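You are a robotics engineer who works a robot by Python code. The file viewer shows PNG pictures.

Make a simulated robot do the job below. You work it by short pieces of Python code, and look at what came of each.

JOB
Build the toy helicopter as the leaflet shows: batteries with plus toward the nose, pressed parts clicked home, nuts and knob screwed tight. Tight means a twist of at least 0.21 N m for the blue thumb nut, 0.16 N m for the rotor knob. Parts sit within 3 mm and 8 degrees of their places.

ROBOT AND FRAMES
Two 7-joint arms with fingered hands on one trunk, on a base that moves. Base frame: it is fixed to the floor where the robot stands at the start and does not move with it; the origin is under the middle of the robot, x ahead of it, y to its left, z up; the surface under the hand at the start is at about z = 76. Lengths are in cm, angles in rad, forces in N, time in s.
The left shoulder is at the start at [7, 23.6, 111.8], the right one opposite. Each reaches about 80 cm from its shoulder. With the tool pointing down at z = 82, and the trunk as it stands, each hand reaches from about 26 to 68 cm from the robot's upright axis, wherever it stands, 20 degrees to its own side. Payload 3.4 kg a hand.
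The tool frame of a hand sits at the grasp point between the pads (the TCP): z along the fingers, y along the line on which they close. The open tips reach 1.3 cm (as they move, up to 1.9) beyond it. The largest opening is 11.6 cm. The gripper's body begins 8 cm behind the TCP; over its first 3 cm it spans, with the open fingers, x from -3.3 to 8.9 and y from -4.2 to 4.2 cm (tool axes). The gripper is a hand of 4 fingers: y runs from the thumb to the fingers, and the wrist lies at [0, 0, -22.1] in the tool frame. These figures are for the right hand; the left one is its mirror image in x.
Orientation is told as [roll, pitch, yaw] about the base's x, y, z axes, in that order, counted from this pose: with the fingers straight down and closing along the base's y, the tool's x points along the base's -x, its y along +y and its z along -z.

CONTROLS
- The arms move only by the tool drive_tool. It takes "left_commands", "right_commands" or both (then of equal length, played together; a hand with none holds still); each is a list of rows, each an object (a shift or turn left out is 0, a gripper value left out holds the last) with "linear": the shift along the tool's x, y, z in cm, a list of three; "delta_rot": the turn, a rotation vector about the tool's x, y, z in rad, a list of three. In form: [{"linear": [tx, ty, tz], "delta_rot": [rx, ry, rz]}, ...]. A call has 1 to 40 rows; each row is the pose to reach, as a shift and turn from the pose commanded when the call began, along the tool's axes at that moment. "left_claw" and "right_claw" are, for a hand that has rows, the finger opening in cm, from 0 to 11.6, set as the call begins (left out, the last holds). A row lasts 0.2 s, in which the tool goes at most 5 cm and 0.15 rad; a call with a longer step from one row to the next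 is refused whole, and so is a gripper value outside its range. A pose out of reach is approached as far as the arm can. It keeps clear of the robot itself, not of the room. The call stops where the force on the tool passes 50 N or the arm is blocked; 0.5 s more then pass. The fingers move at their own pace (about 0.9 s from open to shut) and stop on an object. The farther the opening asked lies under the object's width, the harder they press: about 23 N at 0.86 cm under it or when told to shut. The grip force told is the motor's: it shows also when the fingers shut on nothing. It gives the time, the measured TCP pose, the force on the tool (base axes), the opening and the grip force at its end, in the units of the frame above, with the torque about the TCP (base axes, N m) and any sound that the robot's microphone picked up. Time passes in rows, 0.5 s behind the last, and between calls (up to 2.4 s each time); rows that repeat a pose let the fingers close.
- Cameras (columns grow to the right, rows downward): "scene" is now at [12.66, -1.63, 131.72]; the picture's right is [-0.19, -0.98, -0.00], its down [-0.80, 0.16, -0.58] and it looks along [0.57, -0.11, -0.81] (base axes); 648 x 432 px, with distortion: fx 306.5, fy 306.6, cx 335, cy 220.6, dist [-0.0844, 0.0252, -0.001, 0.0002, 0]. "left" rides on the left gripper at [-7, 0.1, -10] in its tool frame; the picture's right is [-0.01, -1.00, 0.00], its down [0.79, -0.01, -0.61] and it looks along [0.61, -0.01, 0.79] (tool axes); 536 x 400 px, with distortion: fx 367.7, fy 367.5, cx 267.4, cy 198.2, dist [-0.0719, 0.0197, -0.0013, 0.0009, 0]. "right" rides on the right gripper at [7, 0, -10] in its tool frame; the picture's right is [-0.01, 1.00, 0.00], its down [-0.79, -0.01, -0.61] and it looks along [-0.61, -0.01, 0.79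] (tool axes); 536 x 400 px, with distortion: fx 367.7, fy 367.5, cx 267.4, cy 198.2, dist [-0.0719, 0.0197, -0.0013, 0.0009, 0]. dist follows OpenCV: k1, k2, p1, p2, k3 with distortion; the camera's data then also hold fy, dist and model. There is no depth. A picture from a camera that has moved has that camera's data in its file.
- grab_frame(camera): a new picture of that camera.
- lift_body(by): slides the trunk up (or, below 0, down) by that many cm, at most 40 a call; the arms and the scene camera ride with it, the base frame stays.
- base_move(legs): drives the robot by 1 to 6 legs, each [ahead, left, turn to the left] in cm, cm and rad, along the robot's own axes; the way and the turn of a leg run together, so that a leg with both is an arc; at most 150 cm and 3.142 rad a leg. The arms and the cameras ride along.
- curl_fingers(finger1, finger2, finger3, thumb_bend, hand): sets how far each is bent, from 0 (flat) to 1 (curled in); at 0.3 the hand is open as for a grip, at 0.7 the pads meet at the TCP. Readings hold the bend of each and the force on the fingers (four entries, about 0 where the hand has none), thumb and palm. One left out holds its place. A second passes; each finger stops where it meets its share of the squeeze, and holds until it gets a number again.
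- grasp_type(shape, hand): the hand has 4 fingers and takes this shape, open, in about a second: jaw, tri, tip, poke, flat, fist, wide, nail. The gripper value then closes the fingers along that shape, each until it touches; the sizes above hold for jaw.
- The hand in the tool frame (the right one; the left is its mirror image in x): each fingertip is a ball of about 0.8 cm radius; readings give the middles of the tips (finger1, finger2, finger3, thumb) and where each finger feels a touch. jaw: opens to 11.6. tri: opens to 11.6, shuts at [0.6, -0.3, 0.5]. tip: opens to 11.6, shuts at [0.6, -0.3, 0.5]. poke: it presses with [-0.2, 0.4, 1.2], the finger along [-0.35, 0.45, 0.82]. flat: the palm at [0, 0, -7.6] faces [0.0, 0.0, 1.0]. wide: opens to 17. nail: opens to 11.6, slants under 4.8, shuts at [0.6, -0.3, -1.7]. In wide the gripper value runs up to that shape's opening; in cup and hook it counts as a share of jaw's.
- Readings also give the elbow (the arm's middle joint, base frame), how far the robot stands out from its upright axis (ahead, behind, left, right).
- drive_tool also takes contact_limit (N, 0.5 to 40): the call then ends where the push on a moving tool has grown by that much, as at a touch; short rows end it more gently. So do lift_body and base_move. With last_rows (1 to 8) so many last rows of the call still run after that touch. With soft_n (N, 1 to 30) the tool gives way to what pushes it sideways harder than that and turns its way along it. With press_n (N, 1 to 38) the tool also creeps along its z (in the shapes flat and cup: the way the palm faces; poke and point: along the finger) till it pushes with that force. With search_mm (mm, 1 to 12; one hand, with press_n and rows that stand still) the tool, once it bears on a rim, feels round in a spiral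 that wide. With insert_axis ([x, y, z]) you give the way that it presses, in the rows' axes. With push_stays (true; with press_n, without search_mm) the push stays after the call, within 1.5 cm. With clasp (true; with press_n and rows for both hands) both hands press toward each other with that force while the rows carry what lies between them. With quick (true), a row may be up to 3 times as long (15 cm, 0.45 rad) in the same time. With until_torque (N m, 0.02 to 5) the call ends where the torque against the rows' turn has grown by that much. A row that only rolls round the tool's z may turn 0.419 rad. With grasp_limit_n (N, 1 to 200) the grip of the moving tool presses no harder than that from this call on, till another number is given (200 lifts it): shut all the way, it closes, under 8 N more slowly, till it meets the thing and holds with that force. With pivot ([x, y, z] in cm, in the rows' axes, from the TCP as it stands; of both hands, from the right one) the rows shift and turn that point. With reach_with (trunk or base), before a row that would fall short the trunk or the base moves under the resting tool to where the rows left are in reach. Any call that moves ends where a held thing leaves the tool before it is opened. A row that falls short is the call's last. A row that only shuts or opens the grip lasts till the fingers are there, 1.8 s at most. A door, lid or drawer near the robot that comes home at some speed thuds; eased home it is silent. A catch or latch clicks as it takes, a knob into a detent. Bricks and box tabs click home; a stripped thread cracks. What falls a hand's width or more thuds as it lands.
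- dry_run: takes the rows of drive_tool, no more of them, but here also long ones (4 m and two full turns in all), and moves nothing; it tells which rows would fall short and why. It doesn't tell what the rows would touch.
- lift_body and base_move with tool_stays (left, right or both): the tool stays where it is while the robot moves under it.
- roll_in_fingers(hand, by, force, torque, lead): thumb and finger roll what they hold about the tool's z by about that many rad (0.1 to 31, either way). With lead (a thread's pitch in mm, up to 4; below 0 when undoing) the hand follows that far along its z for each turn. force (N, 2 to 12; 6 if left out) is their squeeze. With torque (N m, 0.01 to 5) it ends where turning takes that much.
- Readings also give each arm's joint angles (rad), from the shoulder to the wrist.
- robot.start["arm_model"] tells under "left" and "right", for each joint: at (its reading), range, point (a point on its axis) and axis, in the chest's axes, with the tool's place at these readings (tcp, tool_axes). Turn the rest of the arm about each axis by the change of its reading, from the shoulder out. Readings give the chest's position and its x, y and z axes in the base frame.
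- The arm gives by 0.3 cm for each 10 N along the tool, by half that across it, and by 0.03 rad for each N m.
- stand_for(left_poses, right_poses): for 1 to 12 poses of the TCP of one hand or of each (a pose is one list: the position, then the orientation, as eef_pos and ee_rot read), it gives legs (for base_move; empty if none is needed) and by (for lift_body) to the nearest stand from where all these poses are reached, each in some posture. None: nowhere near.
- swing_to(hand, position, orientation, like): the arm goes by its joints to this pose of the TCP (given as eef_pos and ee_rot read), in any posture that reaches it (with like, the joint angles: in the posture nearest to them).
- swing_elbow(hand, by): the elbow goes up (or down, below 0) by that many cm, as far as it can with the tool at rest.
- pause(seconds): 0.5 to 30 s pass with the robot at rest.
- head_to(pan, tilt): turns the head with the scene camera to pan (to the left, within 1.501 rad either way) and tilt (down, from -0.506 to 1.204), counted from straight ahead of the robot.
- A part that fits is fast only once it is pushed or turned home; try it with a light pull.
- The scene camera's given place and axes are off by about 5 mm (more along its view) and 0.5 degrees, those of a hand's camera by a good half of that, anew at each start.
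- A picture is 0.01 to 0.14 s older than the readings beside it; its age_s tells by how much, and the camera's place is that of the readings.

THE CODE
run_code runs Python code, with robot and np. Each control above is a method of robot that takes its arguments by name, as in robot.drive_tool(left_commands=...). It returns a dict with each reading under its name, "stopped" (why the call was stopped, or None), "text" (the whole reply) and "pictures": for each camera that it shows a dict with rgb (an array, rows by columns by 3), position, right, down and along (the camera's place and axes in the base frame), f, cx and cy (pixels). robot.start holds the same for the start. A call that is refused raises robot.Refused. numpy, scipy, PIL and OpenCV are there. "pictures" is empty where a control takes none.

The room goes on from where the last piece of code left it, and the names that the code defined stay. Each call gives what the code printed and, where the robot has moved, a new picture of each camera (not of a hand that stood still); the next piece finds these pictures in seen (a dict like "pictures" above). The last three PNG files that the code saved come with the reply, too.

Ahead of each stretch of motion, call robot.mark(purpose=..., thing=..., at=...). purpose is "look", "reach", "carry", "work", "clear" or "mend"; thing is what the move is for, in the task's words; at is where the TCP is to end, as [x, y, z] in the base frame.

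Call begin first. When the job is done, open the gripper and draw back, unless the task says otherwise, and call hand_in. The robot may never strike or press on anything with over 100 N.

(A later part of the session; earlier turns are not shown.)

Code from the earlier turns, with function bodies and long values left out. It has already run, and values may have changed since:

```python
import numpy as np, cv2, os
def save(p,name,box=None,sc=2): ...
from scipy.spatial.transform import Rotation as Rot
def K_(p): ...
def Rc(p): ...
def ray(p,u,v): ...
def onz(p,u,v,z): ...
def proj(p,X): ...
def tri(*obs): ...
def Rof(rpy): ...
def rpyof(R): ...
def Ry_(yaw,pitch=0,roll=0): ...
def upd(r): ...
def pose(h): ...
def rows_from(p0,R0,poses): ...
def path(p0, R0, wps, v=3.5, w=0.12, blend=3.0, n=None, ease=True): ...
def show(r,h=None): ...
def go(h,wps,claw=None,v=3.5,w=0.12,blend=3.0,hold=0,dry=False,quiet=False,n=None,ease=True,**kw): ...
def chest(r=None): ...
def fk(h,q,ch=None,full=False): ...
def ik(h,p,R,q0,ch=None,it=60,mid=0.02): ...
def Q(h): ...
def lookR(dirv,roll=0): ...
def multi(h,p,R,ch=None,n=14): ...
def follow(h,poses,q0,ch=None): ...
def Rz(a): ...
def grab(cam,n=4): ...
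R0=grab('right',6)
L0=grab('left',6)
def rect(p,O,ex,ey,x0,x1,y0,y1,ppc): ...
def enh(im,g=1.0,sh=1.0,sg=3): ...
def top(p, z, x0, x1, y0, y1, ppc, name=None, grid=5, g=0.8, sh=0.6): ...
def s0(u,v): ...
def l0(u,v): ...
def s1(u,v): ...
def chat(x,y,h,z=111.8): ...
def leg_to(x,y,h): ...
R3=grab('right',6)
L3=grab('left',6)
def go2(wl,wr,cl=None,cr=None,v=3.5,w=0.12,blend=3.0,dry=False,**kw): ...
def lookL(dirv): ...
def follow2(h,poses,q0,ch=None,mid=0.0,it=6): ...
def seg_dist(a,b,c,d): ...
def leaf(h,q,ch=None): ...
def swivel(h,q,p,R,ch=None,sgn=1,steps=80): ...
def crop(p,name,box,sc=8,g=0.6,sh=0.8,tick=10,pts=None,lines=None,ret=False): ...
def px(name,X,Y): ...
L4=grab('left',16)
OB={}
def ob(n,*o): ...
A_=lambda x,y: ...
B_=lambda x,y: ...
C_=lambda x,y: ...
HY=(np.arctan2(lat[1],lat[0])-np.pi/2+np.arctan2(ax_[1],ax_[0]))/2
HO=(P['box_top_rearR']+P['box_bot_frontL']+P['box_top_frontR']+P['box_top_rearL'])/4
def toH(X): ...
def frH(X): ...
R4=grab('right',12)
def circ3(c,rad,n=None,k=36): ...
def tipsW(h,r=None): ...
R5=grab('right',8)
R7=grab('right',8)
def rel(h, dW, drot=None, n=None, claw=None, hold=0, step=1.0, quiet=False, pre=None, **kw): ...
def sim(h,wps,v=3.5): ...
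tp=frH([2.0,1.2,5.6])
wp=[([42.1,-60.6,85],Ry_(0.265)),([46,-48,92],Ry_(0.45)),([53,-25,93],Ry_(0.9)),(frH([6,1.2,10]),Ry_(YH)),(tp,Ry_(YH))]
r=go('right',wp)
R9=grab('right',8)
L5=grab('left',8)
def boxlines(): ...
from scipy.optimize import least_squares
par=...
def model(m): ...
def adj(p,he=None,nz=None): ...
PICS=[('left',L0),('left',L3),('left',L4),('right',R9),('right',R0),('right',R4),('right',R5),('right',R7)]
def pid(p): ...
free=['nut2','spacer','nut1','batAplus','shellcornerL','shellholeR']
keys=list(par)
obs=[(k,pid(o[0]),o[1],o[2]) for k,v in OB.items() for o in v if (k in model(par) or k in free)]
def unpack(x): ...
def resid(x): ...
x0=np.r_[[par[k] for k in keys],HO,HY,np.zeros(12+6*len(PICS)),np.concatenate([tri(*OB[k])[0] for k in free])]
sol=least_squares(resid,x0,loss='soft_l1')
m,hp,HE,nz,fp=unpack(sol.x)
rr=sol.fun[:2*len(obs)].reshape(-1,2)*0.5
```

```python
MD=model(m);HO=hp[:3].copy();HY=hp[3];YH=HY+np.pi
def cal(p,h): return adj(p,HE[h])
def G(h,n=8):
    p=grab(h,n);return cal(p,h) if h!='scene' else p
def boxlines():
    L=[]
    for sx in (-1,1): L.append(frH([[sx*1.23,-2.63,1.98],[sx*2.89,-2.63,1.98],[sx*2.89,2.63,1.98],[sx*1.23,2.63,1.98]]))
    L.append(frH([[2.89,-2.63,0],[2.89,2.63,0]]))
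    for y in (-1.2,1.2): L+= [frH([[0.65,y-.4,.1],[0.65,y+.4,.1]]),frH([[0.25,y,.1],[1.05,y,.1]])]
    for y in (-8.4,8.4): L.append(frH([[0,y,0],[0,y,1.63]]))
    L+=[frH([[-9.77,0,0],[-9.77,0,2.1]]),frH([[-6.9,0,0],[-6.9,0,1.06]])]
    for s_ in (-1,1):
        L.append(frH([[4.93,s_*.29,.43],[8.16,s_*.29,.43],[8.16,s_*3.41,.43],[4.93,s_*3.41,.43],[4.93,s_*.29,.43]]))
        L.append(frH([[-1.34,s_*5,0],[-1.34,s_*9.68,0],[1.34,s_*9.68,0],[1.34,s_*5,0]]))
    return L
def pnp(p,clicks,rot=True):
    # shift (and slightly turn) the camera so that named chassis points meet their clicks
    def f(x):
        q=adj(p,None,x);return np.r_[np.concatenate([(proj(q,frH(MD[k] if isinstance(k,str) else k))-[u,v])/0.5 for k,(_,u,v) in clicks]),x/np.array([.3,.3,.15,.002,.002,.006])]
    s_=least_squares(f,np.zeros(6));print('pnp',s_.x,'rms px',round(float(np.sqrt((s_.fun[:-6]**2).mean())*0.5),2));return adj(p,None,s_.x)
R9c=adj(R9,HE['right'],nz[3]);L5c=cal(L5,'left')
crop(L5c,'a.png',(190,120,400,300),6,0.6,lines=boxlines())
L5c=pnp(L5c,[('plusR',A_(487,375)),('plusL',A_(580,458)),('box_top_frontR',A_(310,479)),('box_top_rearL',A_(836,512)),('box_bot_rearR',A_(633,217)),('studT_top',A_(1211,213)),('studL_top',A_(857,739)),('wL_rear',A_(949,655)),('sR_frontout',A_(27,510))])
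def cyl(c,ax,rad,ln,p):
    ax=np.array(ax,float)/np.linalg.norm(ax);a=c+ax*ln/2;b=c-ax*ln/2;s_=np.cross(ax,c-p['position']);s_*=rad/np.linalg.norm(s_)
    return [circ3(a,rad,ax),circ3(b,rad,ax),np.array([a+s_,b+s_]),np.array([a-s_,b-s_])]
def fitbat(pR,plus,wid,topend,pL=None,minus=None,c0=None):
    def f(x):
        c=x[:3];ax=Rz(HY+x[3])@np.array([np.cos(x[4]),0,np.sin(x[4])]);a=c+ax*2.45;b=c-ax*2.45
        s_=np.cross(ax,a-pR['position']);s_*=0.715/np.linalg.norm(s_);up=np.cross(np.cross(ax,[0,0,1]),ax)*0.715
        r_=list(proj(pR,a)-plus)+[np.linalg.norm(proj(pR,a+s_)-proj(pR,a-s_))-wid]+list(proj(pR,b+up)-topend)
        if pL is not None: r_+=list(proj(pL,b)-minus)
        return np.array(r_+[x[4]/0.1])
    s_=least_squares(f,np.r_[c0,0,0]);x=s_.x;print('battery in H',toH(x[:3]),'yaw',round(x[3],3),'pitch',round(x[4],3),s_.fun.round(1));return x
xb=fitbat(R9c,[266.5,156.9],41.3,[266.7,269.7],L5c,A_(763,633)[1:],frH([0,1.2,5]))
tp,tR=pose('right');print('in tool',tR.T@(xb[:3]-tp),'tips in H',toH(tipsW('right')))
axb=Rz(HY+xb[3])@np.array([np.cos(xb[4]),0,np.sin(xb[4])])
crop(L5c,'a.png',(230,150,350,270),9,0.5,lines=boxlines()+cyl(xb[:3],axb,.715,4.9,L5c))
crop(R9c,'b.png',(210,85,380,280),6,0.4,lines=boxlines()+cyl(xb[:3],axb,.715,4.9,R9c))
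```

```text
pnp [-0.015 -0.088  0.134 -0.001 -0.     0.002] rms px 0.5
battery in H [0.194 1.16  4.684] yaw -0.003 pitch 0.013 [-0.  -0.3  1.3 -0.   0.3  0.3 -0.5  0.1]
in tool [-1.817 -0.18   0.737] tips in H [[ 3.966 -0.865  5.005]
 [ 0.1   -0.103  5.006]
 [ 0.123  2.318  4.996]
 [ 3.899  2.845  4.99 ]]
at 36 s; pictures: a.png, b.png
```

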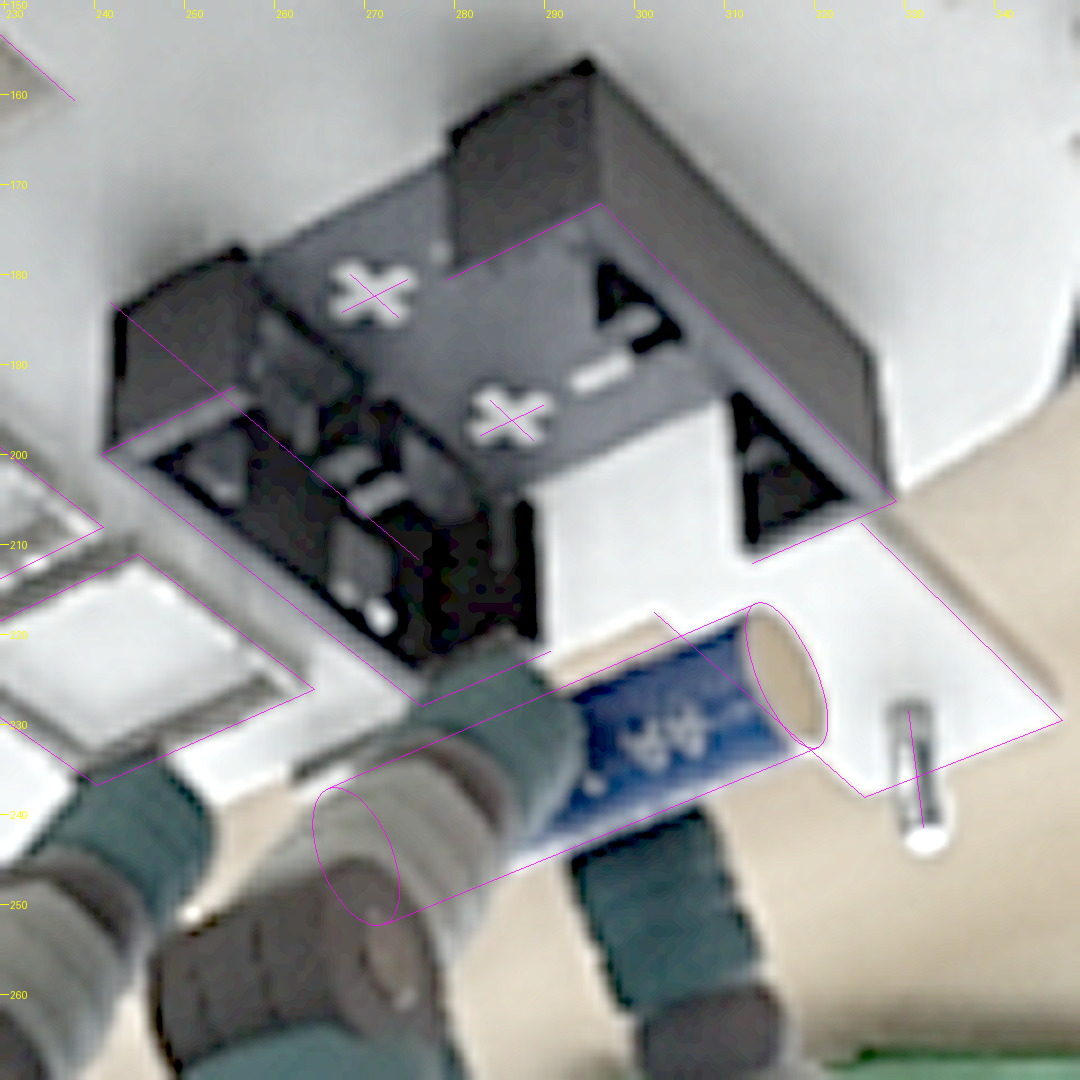

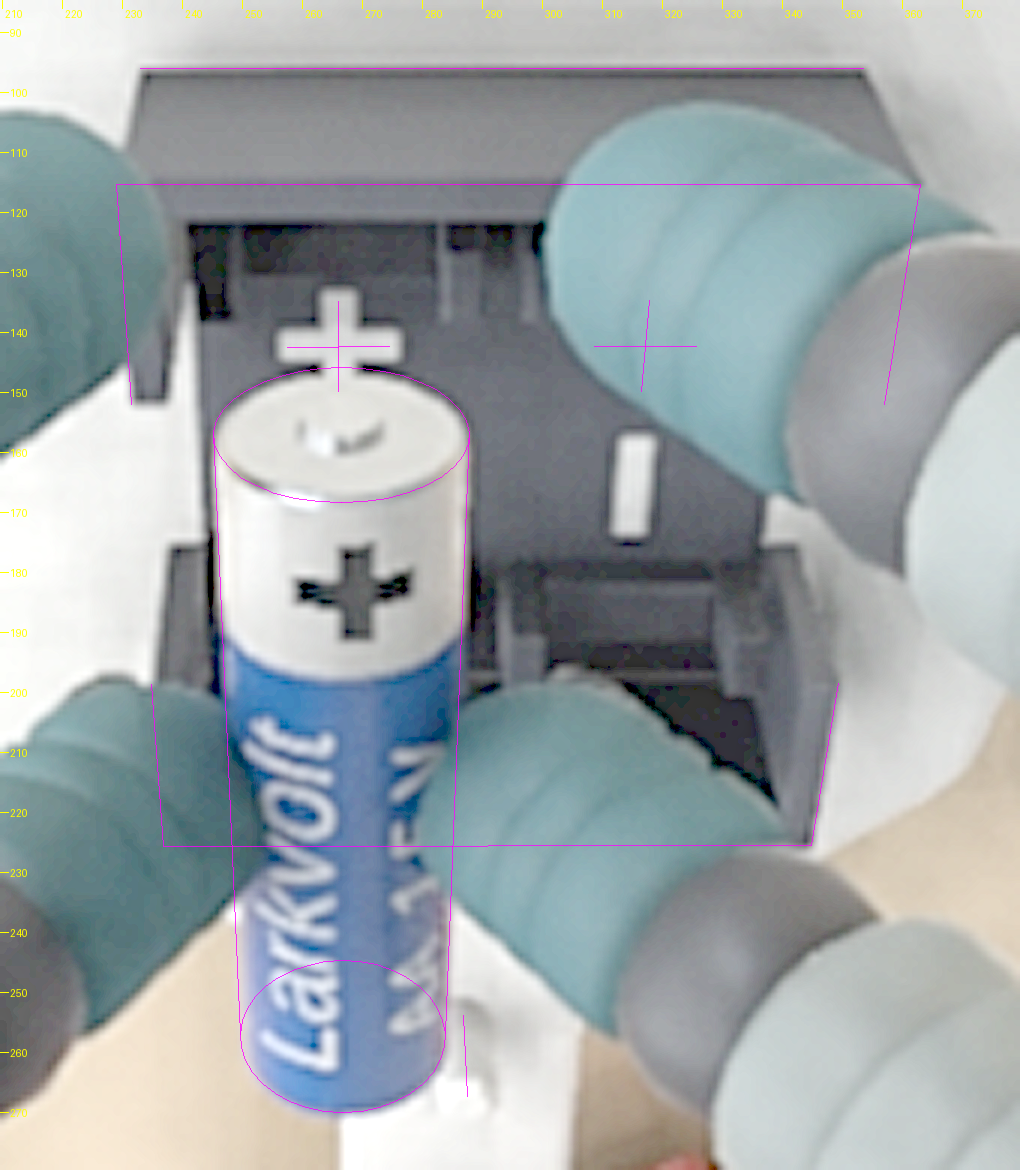

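```python
robot.mark(purpose="carry", thing="first battery", at=[float(x) for x in frH([1.75,1.05,1.9])])
r=upd(robot.curl_fingers(hand='right',finger1=0.42,thumb_bend=0.42));print(r['right_fingertips'],r['right_finger forces'])
def dH(v): return Rz(HY)@np.array(v,float)
r=rel('right',dH([-0.27,0.04,-3.9]),pre=dH([-0.27,0.04,-1.2]),step=0.3,contact_limit=3)
print(toH(r['right_eef_pos']))
R10=G('right');L6=G('left');L6.update({k:L5c[k] for k in ('position','right','down','along')})
crop(R10,'a.png',(170,100,400,320),5,0.5);crop(L6,'b.png',(220,140,350,260),9,0.5,lines=boxlines())
```

```text
[[1.86, 4.61, 0.55], [-1.92, 1.08, 0.41], [-1.88, -1.34, 0.43], [1.87, -4.8, 0.43]] [0.0, 5.6, 5.7, 0.1, 0.0, 0.1]
right pos [46.02, 8.07, 81.77] rot [-0.004, -0.002, 1.309] F [0.3, -0.4, -0.9] T [-0.02, 0.0, 0.01] w 8.1 gf 5.2
  t 40.5 stopped: stopped in row 13 (right hand): the force on the tool changed by as much as was asked; the commanded pose now lies on the row's line, as far along as the tool got ["right joints allow a turn about the tool's z of: [1.222, -5.061]", "stopped in row 13 (right hand): the force on the tool changed by as much as was asked; the commanded pose now lies on the row's line, as far along as the tool got"]
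  tips [[1.93, 4.78, 0.5], [-1.92, 1.08, 0.41], [-1.88, -1.34, 0.43], [1.87, -4.8, 0.43]] ff [0.1, 5.6, 6.1, 0.1, 0.0, 0.0]
[1.796 1.023 2.387]
at 40 s; pictures: scene, right, a.png, b.png
```

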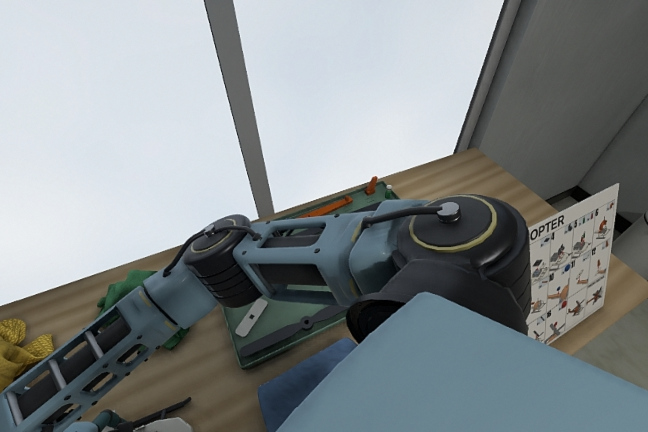

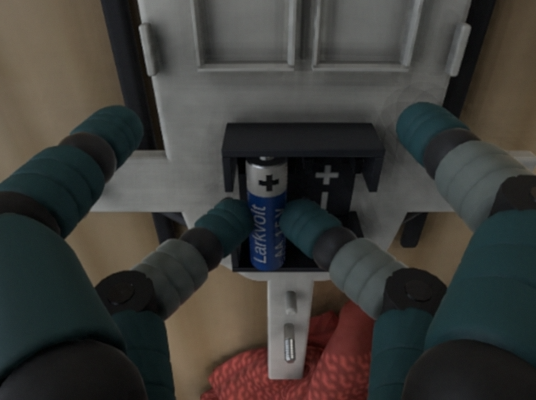

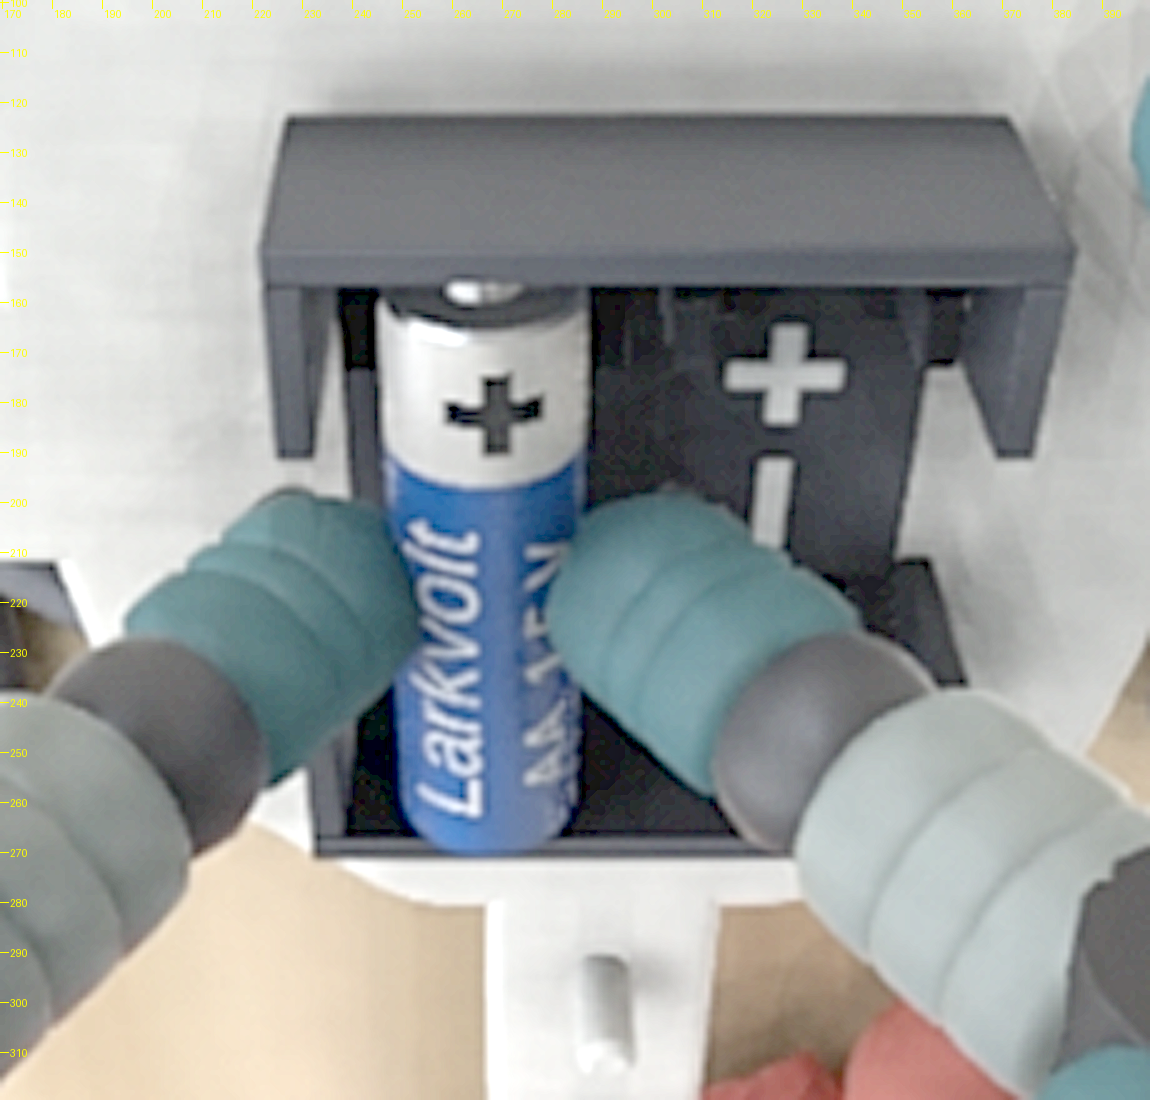

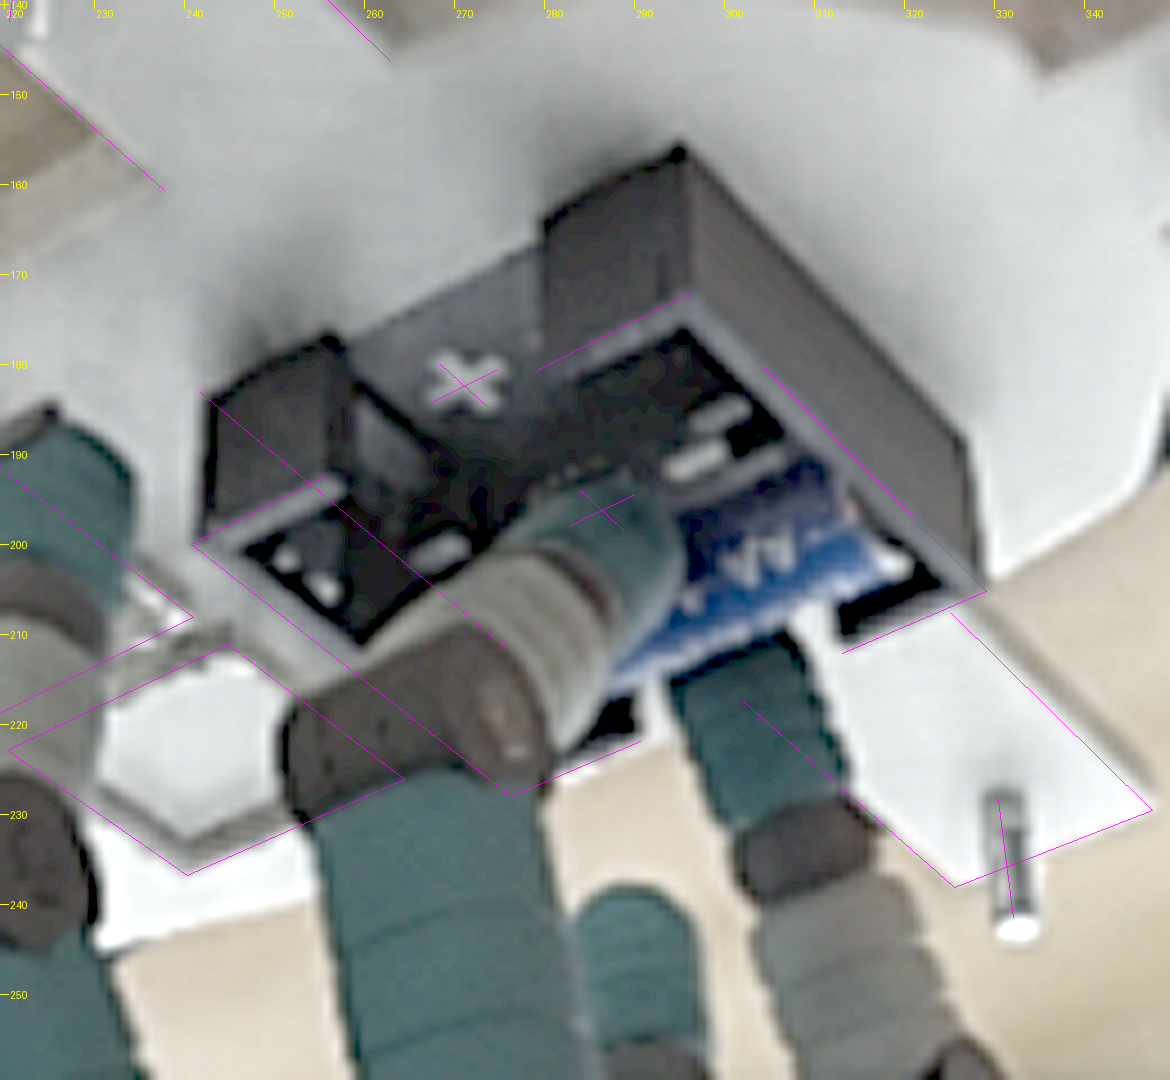

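```python
robot.mark(purpose="work", thing="press the first battery home", at=[float(x) for x in frH([1.8,1.02,1.7])])
r=rel('right',[0,0,-0.9],step=0.12,contact_limit=14)
print(toH(r['right_eef_pos']),r['right_touch'] if 'right_touch' in r else '')
def LL(n=8):
    p=G('left',n);p.update({k:L5c[k] for k in ('position','right','down','along')});return p
R10=G('right');L6=LL()
crop(R10,'a.png',(170,100,400,320),5,0.5);crop(L6,'b.png',(220,140,350,260),9,0.5,lines=boxlines())
```

```text
right pos [46.13, 8.09, 81.12] rot [-0.005, -0.008, 1.309] F [0.5, -0.5, 7.4] T [0.15, -0.05, -0.04] w 8.1 gf 8.2
  t 42.4 stopped: None ["right joints allow a turn about the tool's z of: [1.222, -5.061]", 'heard: snap']
  tips [[1.93, 4.78, 0.5], [-1.92, 1.08, 0.41], [-1.94, -1.39, 0.34], [1.87, -4.8, 0.43]] ff [0.1, 7.4, 8.5, 0.0, 0.0, 0.0]
[1.748 1.124 1.737] [None, [-1.89, 0.5, 0.49], [-1.88, -0.94, 0.48], None]
at 42 s; pictures: scene, right, a.png, b.png
```

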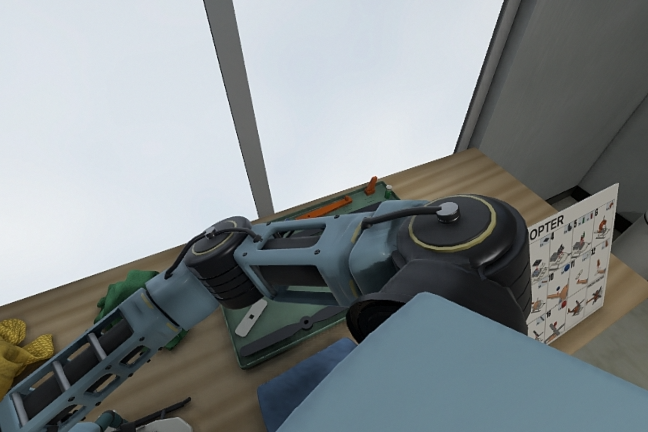

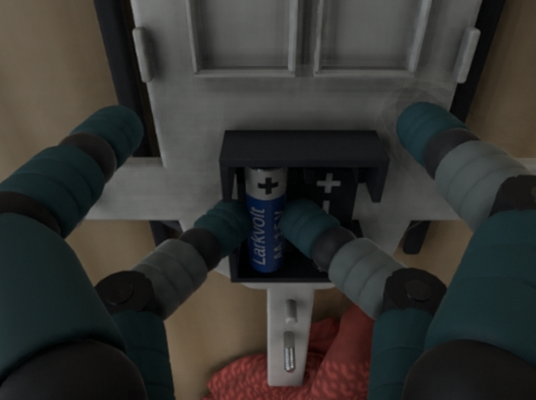

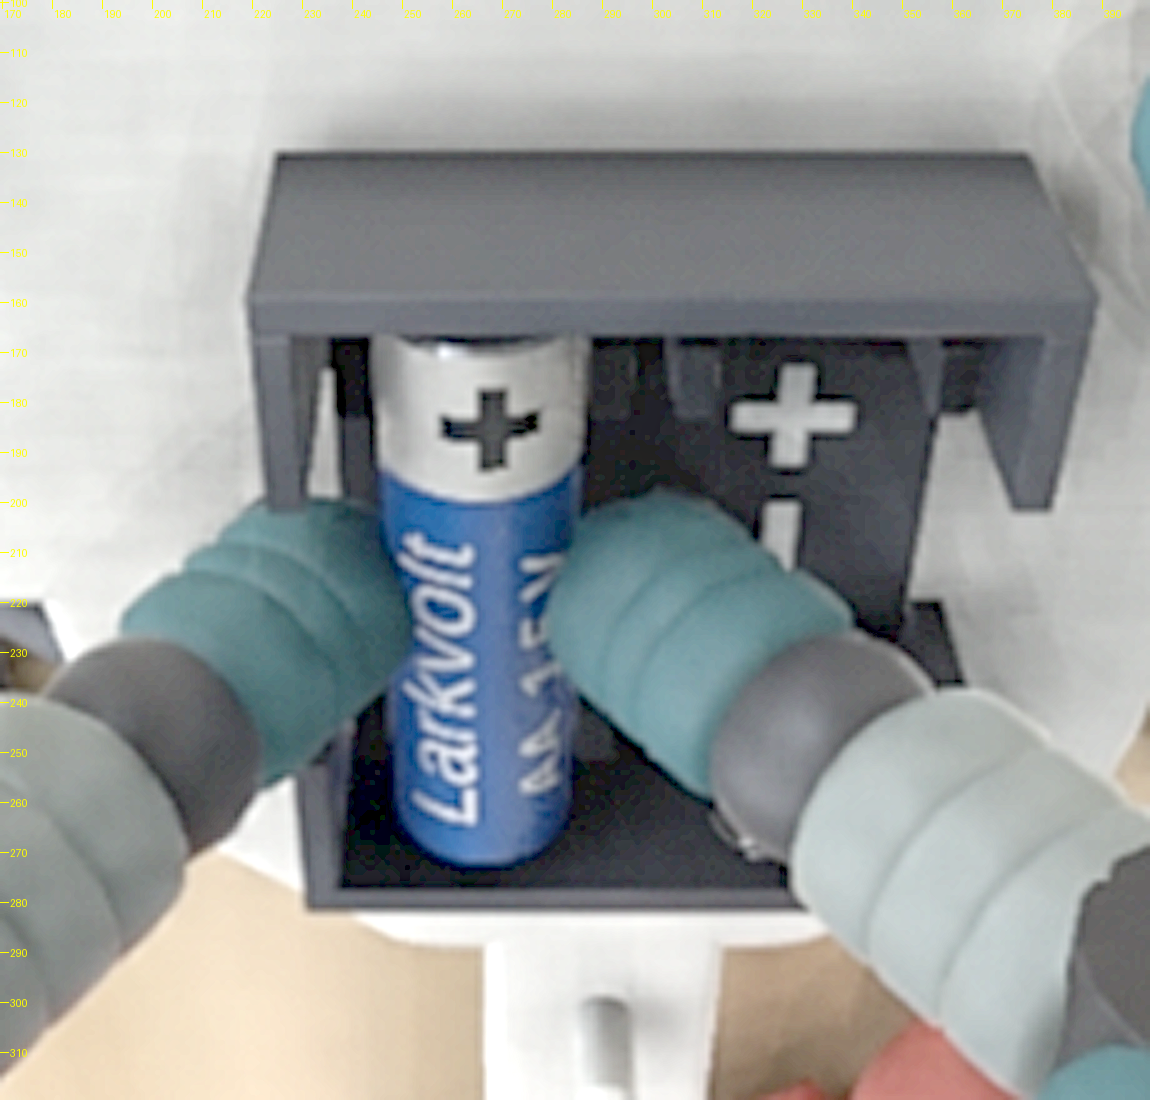

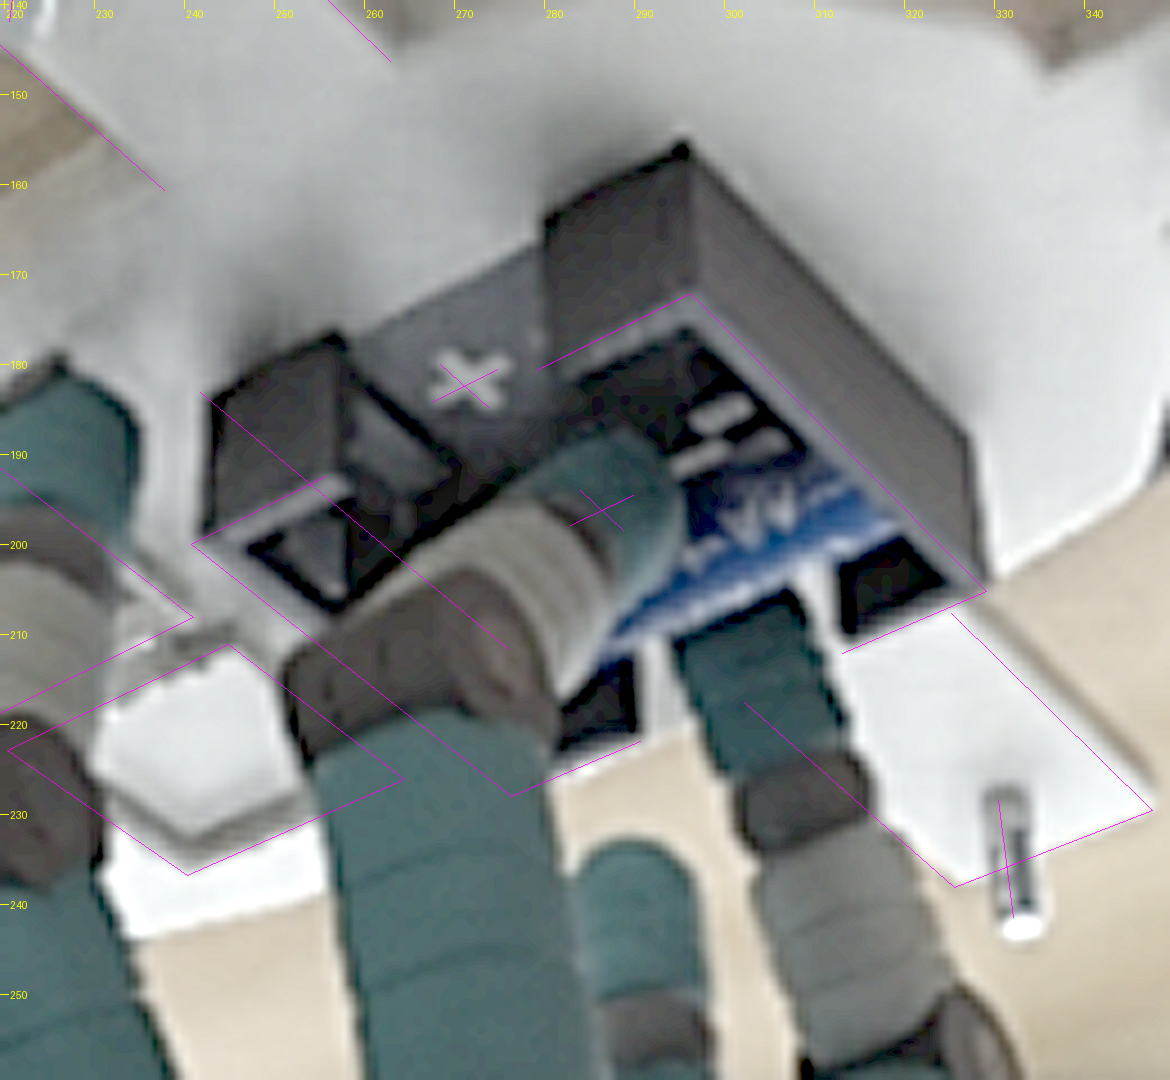

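```python
robot.mark(purpose="clear", thing="first battery", at=[46.2,7.5,87])
r=rel('right',[0,0,6],pre=[0,0,0.15],step=2,claw=7.5)
R3c=cal(R3,'right');R0c=cal(R0,'right')
top(R3c,77.2,60,85,-52,-20,40,'a.png',grid=1);top(R0c,77.2,60,85,-52,-20,40,'b.png',grid=1)
print('mullion',onz(R3c,287,150,76),onz(R3c,314,165,76),tri((R3c,301,157),(R0c,234,297)))
R11=G('right');crop(R11,'c.png',(170,30,400,250),4,0.5,lines=boxlines())
```

```text
right pos [46.01, 8.26, 86.82] rot [-0.003, -0.002, 1.308] F [0.2, -0.2, 0.8] T [-0.03, 0.01, 0.0] w 7.51 gf 0.0
  t 43.7 stopped: None ["right joints allow a turn about the tool's z of: [1.047, -5.061]"]
  tips [[1.82, 4.6, 0.51], [-1.94, 4.51, 0.45], [-1.91, -4.46, 0.42], [1.86, -4.64, 0.49]] ff [0.1, 0.0, 0.0, 0.1, 0.0, 0.0]
mullion [ 78.612 -48.957  76.   ] [ 79.745 -44.648  76.   ] (array([ 81.938, -44.421,  72.887]), [1.68, 1.68])
at 44 s; pictures: scene, right, a.png, b.png, c.png
```

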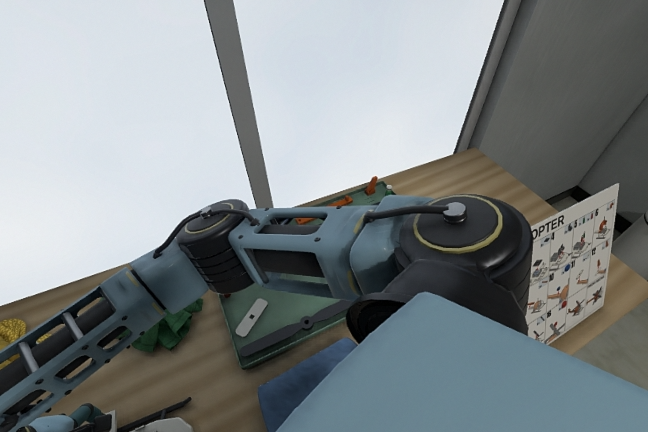

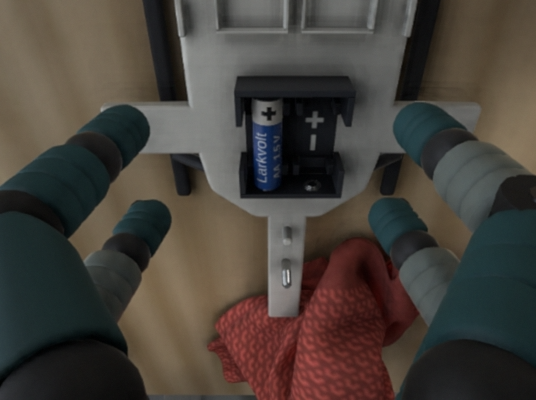

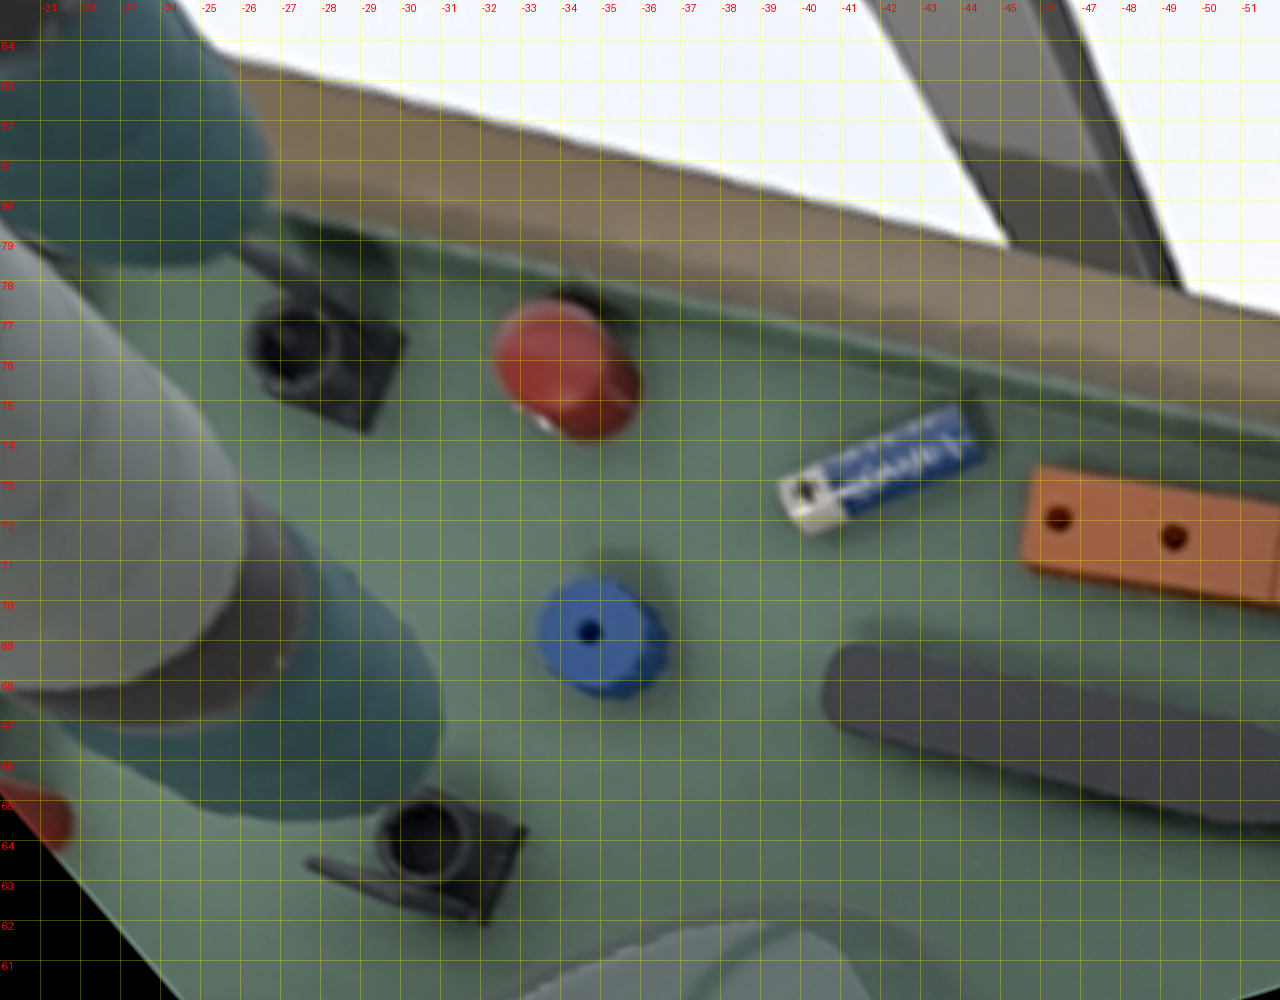

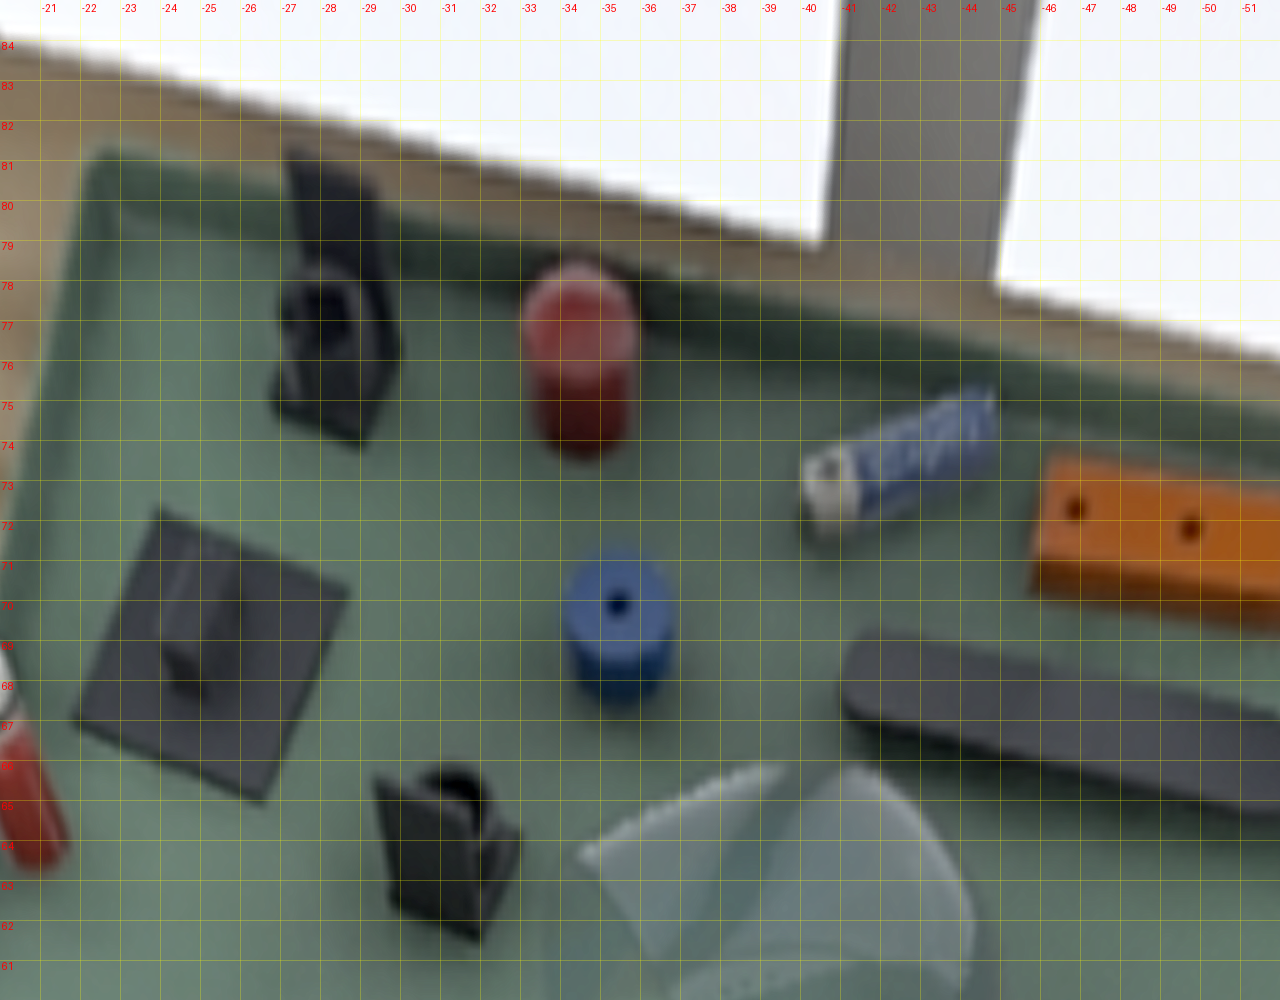

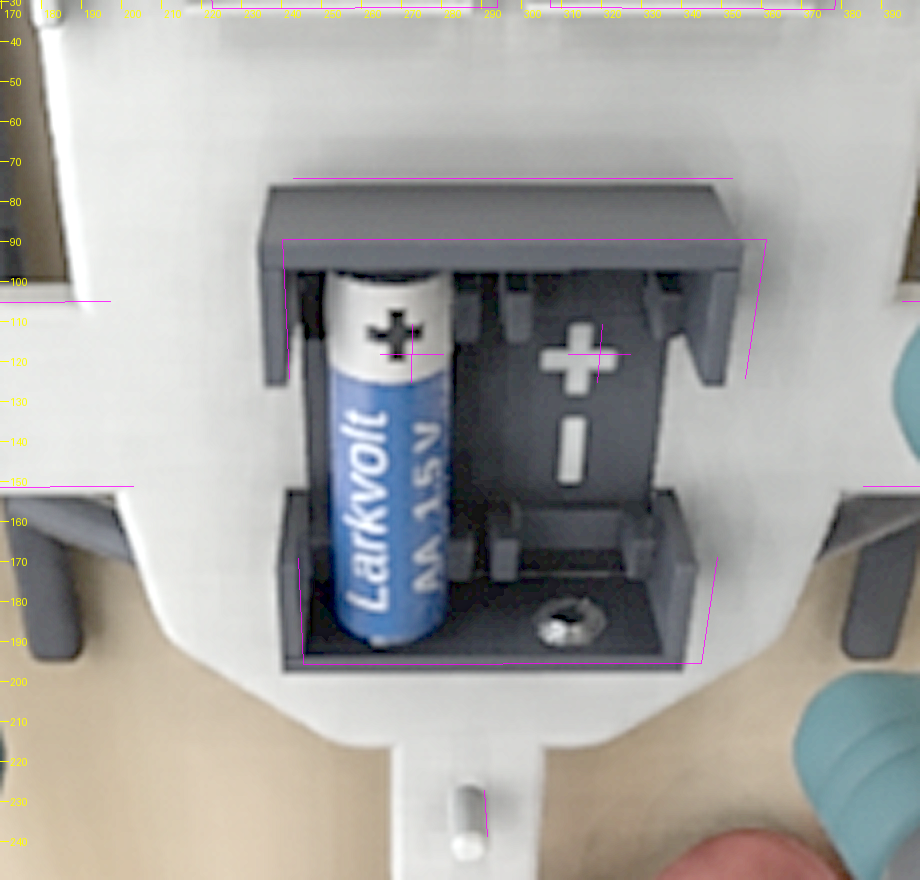

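```python
def tcp_for(c,yaw,off,z):
    # TCP such that the tool point off=(x,y) lies over c
    o=Ry_(yaw)@np.array([off[0],off[1],0]);return np.array([c[0]-o[0],c[1]-o[1],z])
for yw,off in ((-1.16,(-1.85,-0.15)),(1.98,(1.85,-0.1))):
    t=tcp_for([73.2,-42.1],yw,off,83)
    wp=[([52,-4,92],Ry_(YH+(yw-YH)*0.2)),([69,-34,91],Ry_(YH+(yw-YH)*0.85)),(t+[0,0,3],Ry_(yw)),(t-[0,0,5.2],Ry_(yw))]
    print(yw,t);d=go('right',wp,dry=True)
```

```text
-1.16 [ 72.599 -40.344  83.   ]
25 every row is in reach
right fingertips at the last pose, as now bent (base frame): [[76.2, -36.9, 77.4], [77.6, -40.4, 77.4], [69.4, -44.0, 77.5], [67.8, -40.6, 77.4]]
1.98 [ 72.372 -40.443  83.   ]
21 every row is in reach
right fingertips at the last pose, as now bent (base frame): [[69.0, -44.2, 77.4], [67.6, -40.6, 77.4], [75.9, -37.0, 77.5], [77.5, -40.5, 77.4]]
at 44 s; pictures: scene
```

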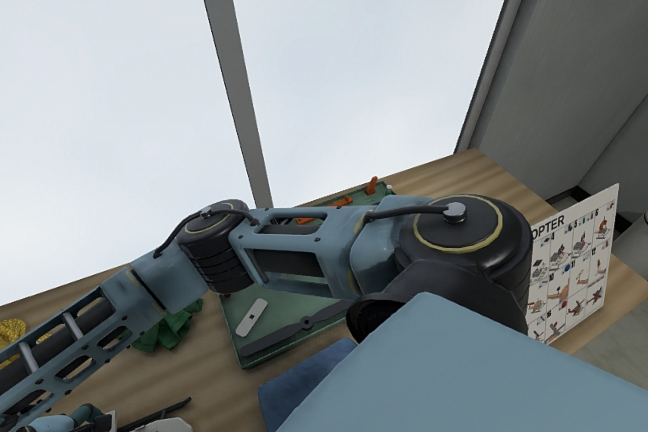

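```python
yw=1.98;t=tcp_for([73.2,-42.1],yw,(1.8,-0.1),81.2)
robot.mark(purpose="reach", thing="second battery", at=[float(t[0]),float(t[1]),77.8])
r=go('right',[([52,-4,91],Ry_(YH+0.1)),([69,-34,90],Ry_(yw-0.1)),(t+[0,0,4],Ry_(yw)),(t,Ry_(yw))],claw=2.1)
print(r['right_elbow'],r['right_joint angles'],leaf('right',Q('right')),r['chest position'])
def foot(h,z,p=None):
    T=tipsW(h).copy();T[:,2]=z;return [circ3(t,0.8) for t in T]
R12=G('right');crop(R12,'a.png',(110,20,440,290),4,0.7,lines=foot('right',77.3))
```

```text
right pos [72.41, -40.65, 81.34] rot [0.005, 0.002, 1.983] F [0.1, 0.4, -0.5] T [0.01, 0.04, 0.05] w 2.11 gf 0.1
  t 48.8 stopped: None ["right joints allow a turn about the tool's z of: [2.793, -2.967]"]
[46.1, -52.37, 113.53] [1.079, 1.152, -1.401, 1.316, -1.695, 1.25, 0.11] 15.9 [11.73, -14.59, 119.57]
at 49 s; pictures: scene, right, a.png
```

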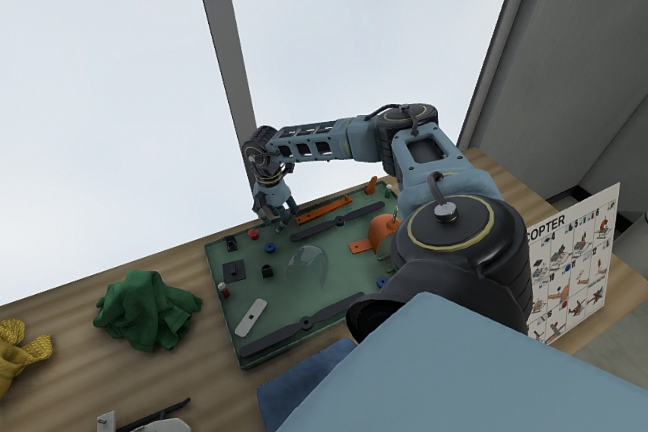

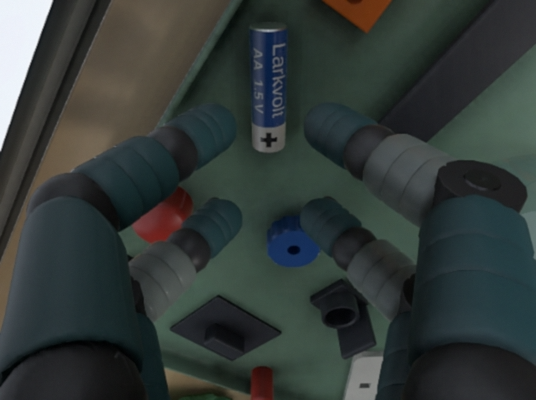

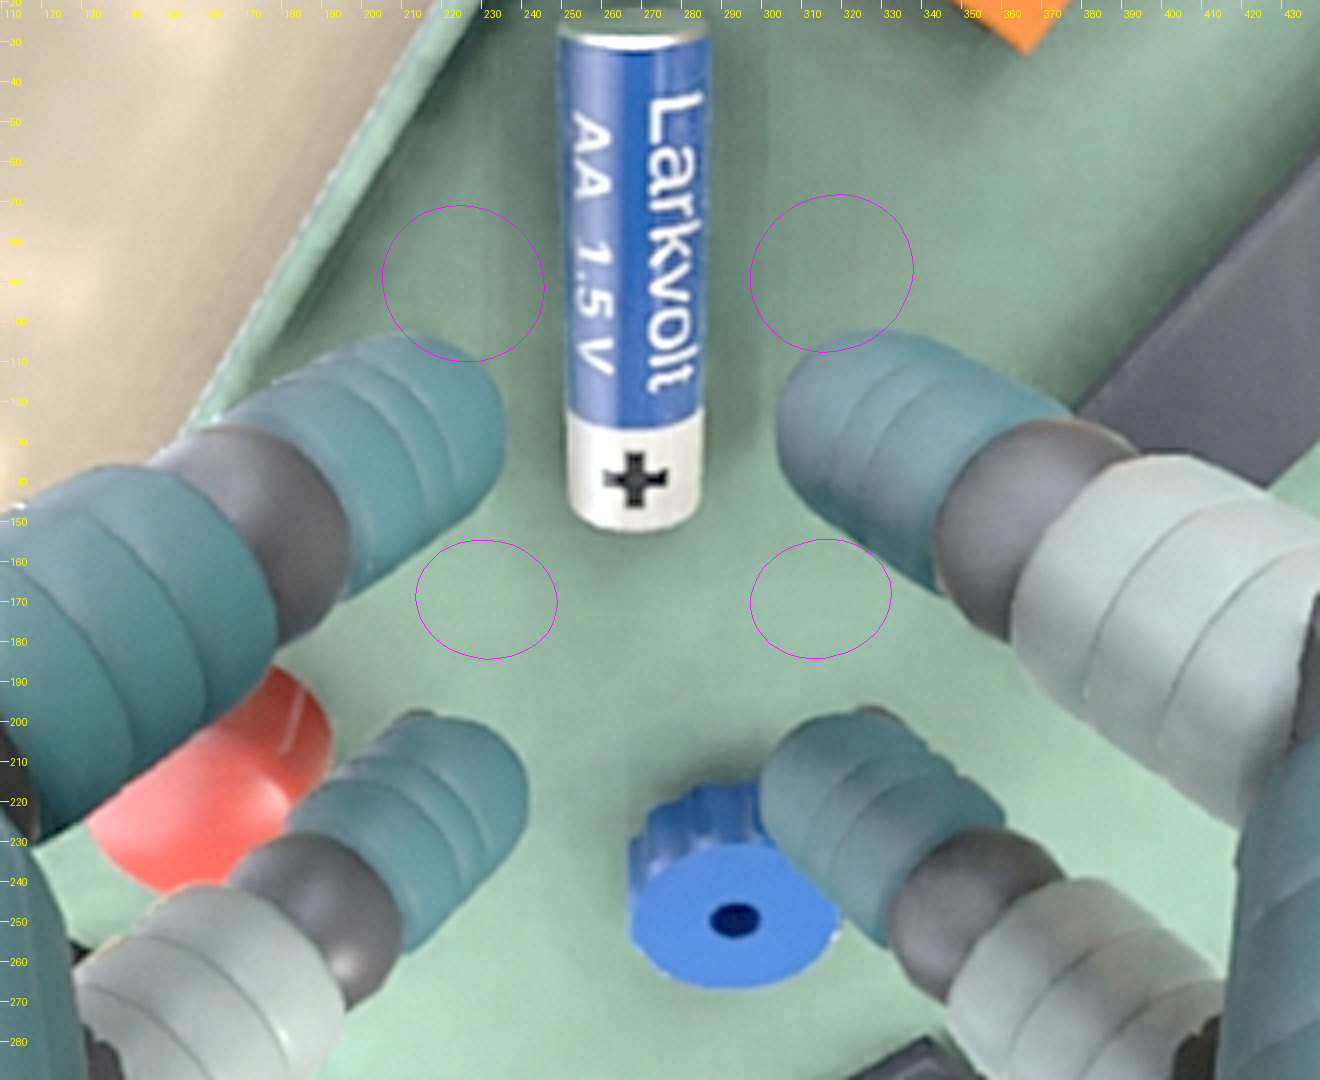

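```python
def dT(h,v): return pose(h)[1]@np.array(v,float)
d_=dT('right',[0.05,-0.1,0]);d_[2]=0
r=rel('right',d_+[0,0,-4.0],pre=d_+[0,0,-1.6],step=0.35,contact_limit=2.5)
robot.mark(purpose="work", thing="pinch the second battery", at=[float(x) for x in r['right_eef_pos']])
if r['stopped'] and r['right_eef_pos'][2]<78.1:
    r=upd(robot.curl_fingers(hand='right',finger1=0.74,thumb_bend=0.74));show(r,'right');print(r['right_fingertips'],r['right_finger forces'],r['right_touch'])
R13=G('right');crop(R13,'a.png',(160,30,380,250),5,0.6)
```

```text
right pos [72.62, -40.57, 77.89] rot [0.005, 0.002, 1.983] F [-2.0, 0.1, 0.0] T [-0.02, -0.02, 0.03] w 2.12 gf 0.1
  t 52.3 stopped: stopped in row 13 (right hand): the force on the tool changed by as much as was asked; the commanded pose now lies on the row's line, as far along as the tool got ["right joints allow a turn about the tool's z of: [2.793, -2.967]", "stopped in row 13 (right hand): the force on the tool changed by as much as was asked; the commanded pose now lies on the row's line, as far along as the tool got"]
  tips [[1.88, 1.96, 0.52], [-1.93, 1.87, 0.45], [-1.85, -1.86, 0.48], [1.81, -1.74, 0.35]] ff [0.0, 0.1, 0.1, 0.0, 2.3, 0.0]
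right pos [72.63, -40.44, 77.9] rot [0.003, 0.003, 1.984] F [0.8, 0.9, 2.6] T [-0.04, -0.05, 0.03] w 0.96 gf 8.4
  t 53.1 stopped: None []
[[1.93, 1.29, 0.42], [-1.93, 1.87, 0.45], [-1.85, -1.86, 0.48], [1.74, -1.14, 0.56]] [6.9, 0.0, 0.0, 0.1, 8.3, 0.0] [[1.87, 0.84, 0.57], None, None, [1.85, -0.56, 0.66]]
at 53 s; pictures: scene, right, a.png
```

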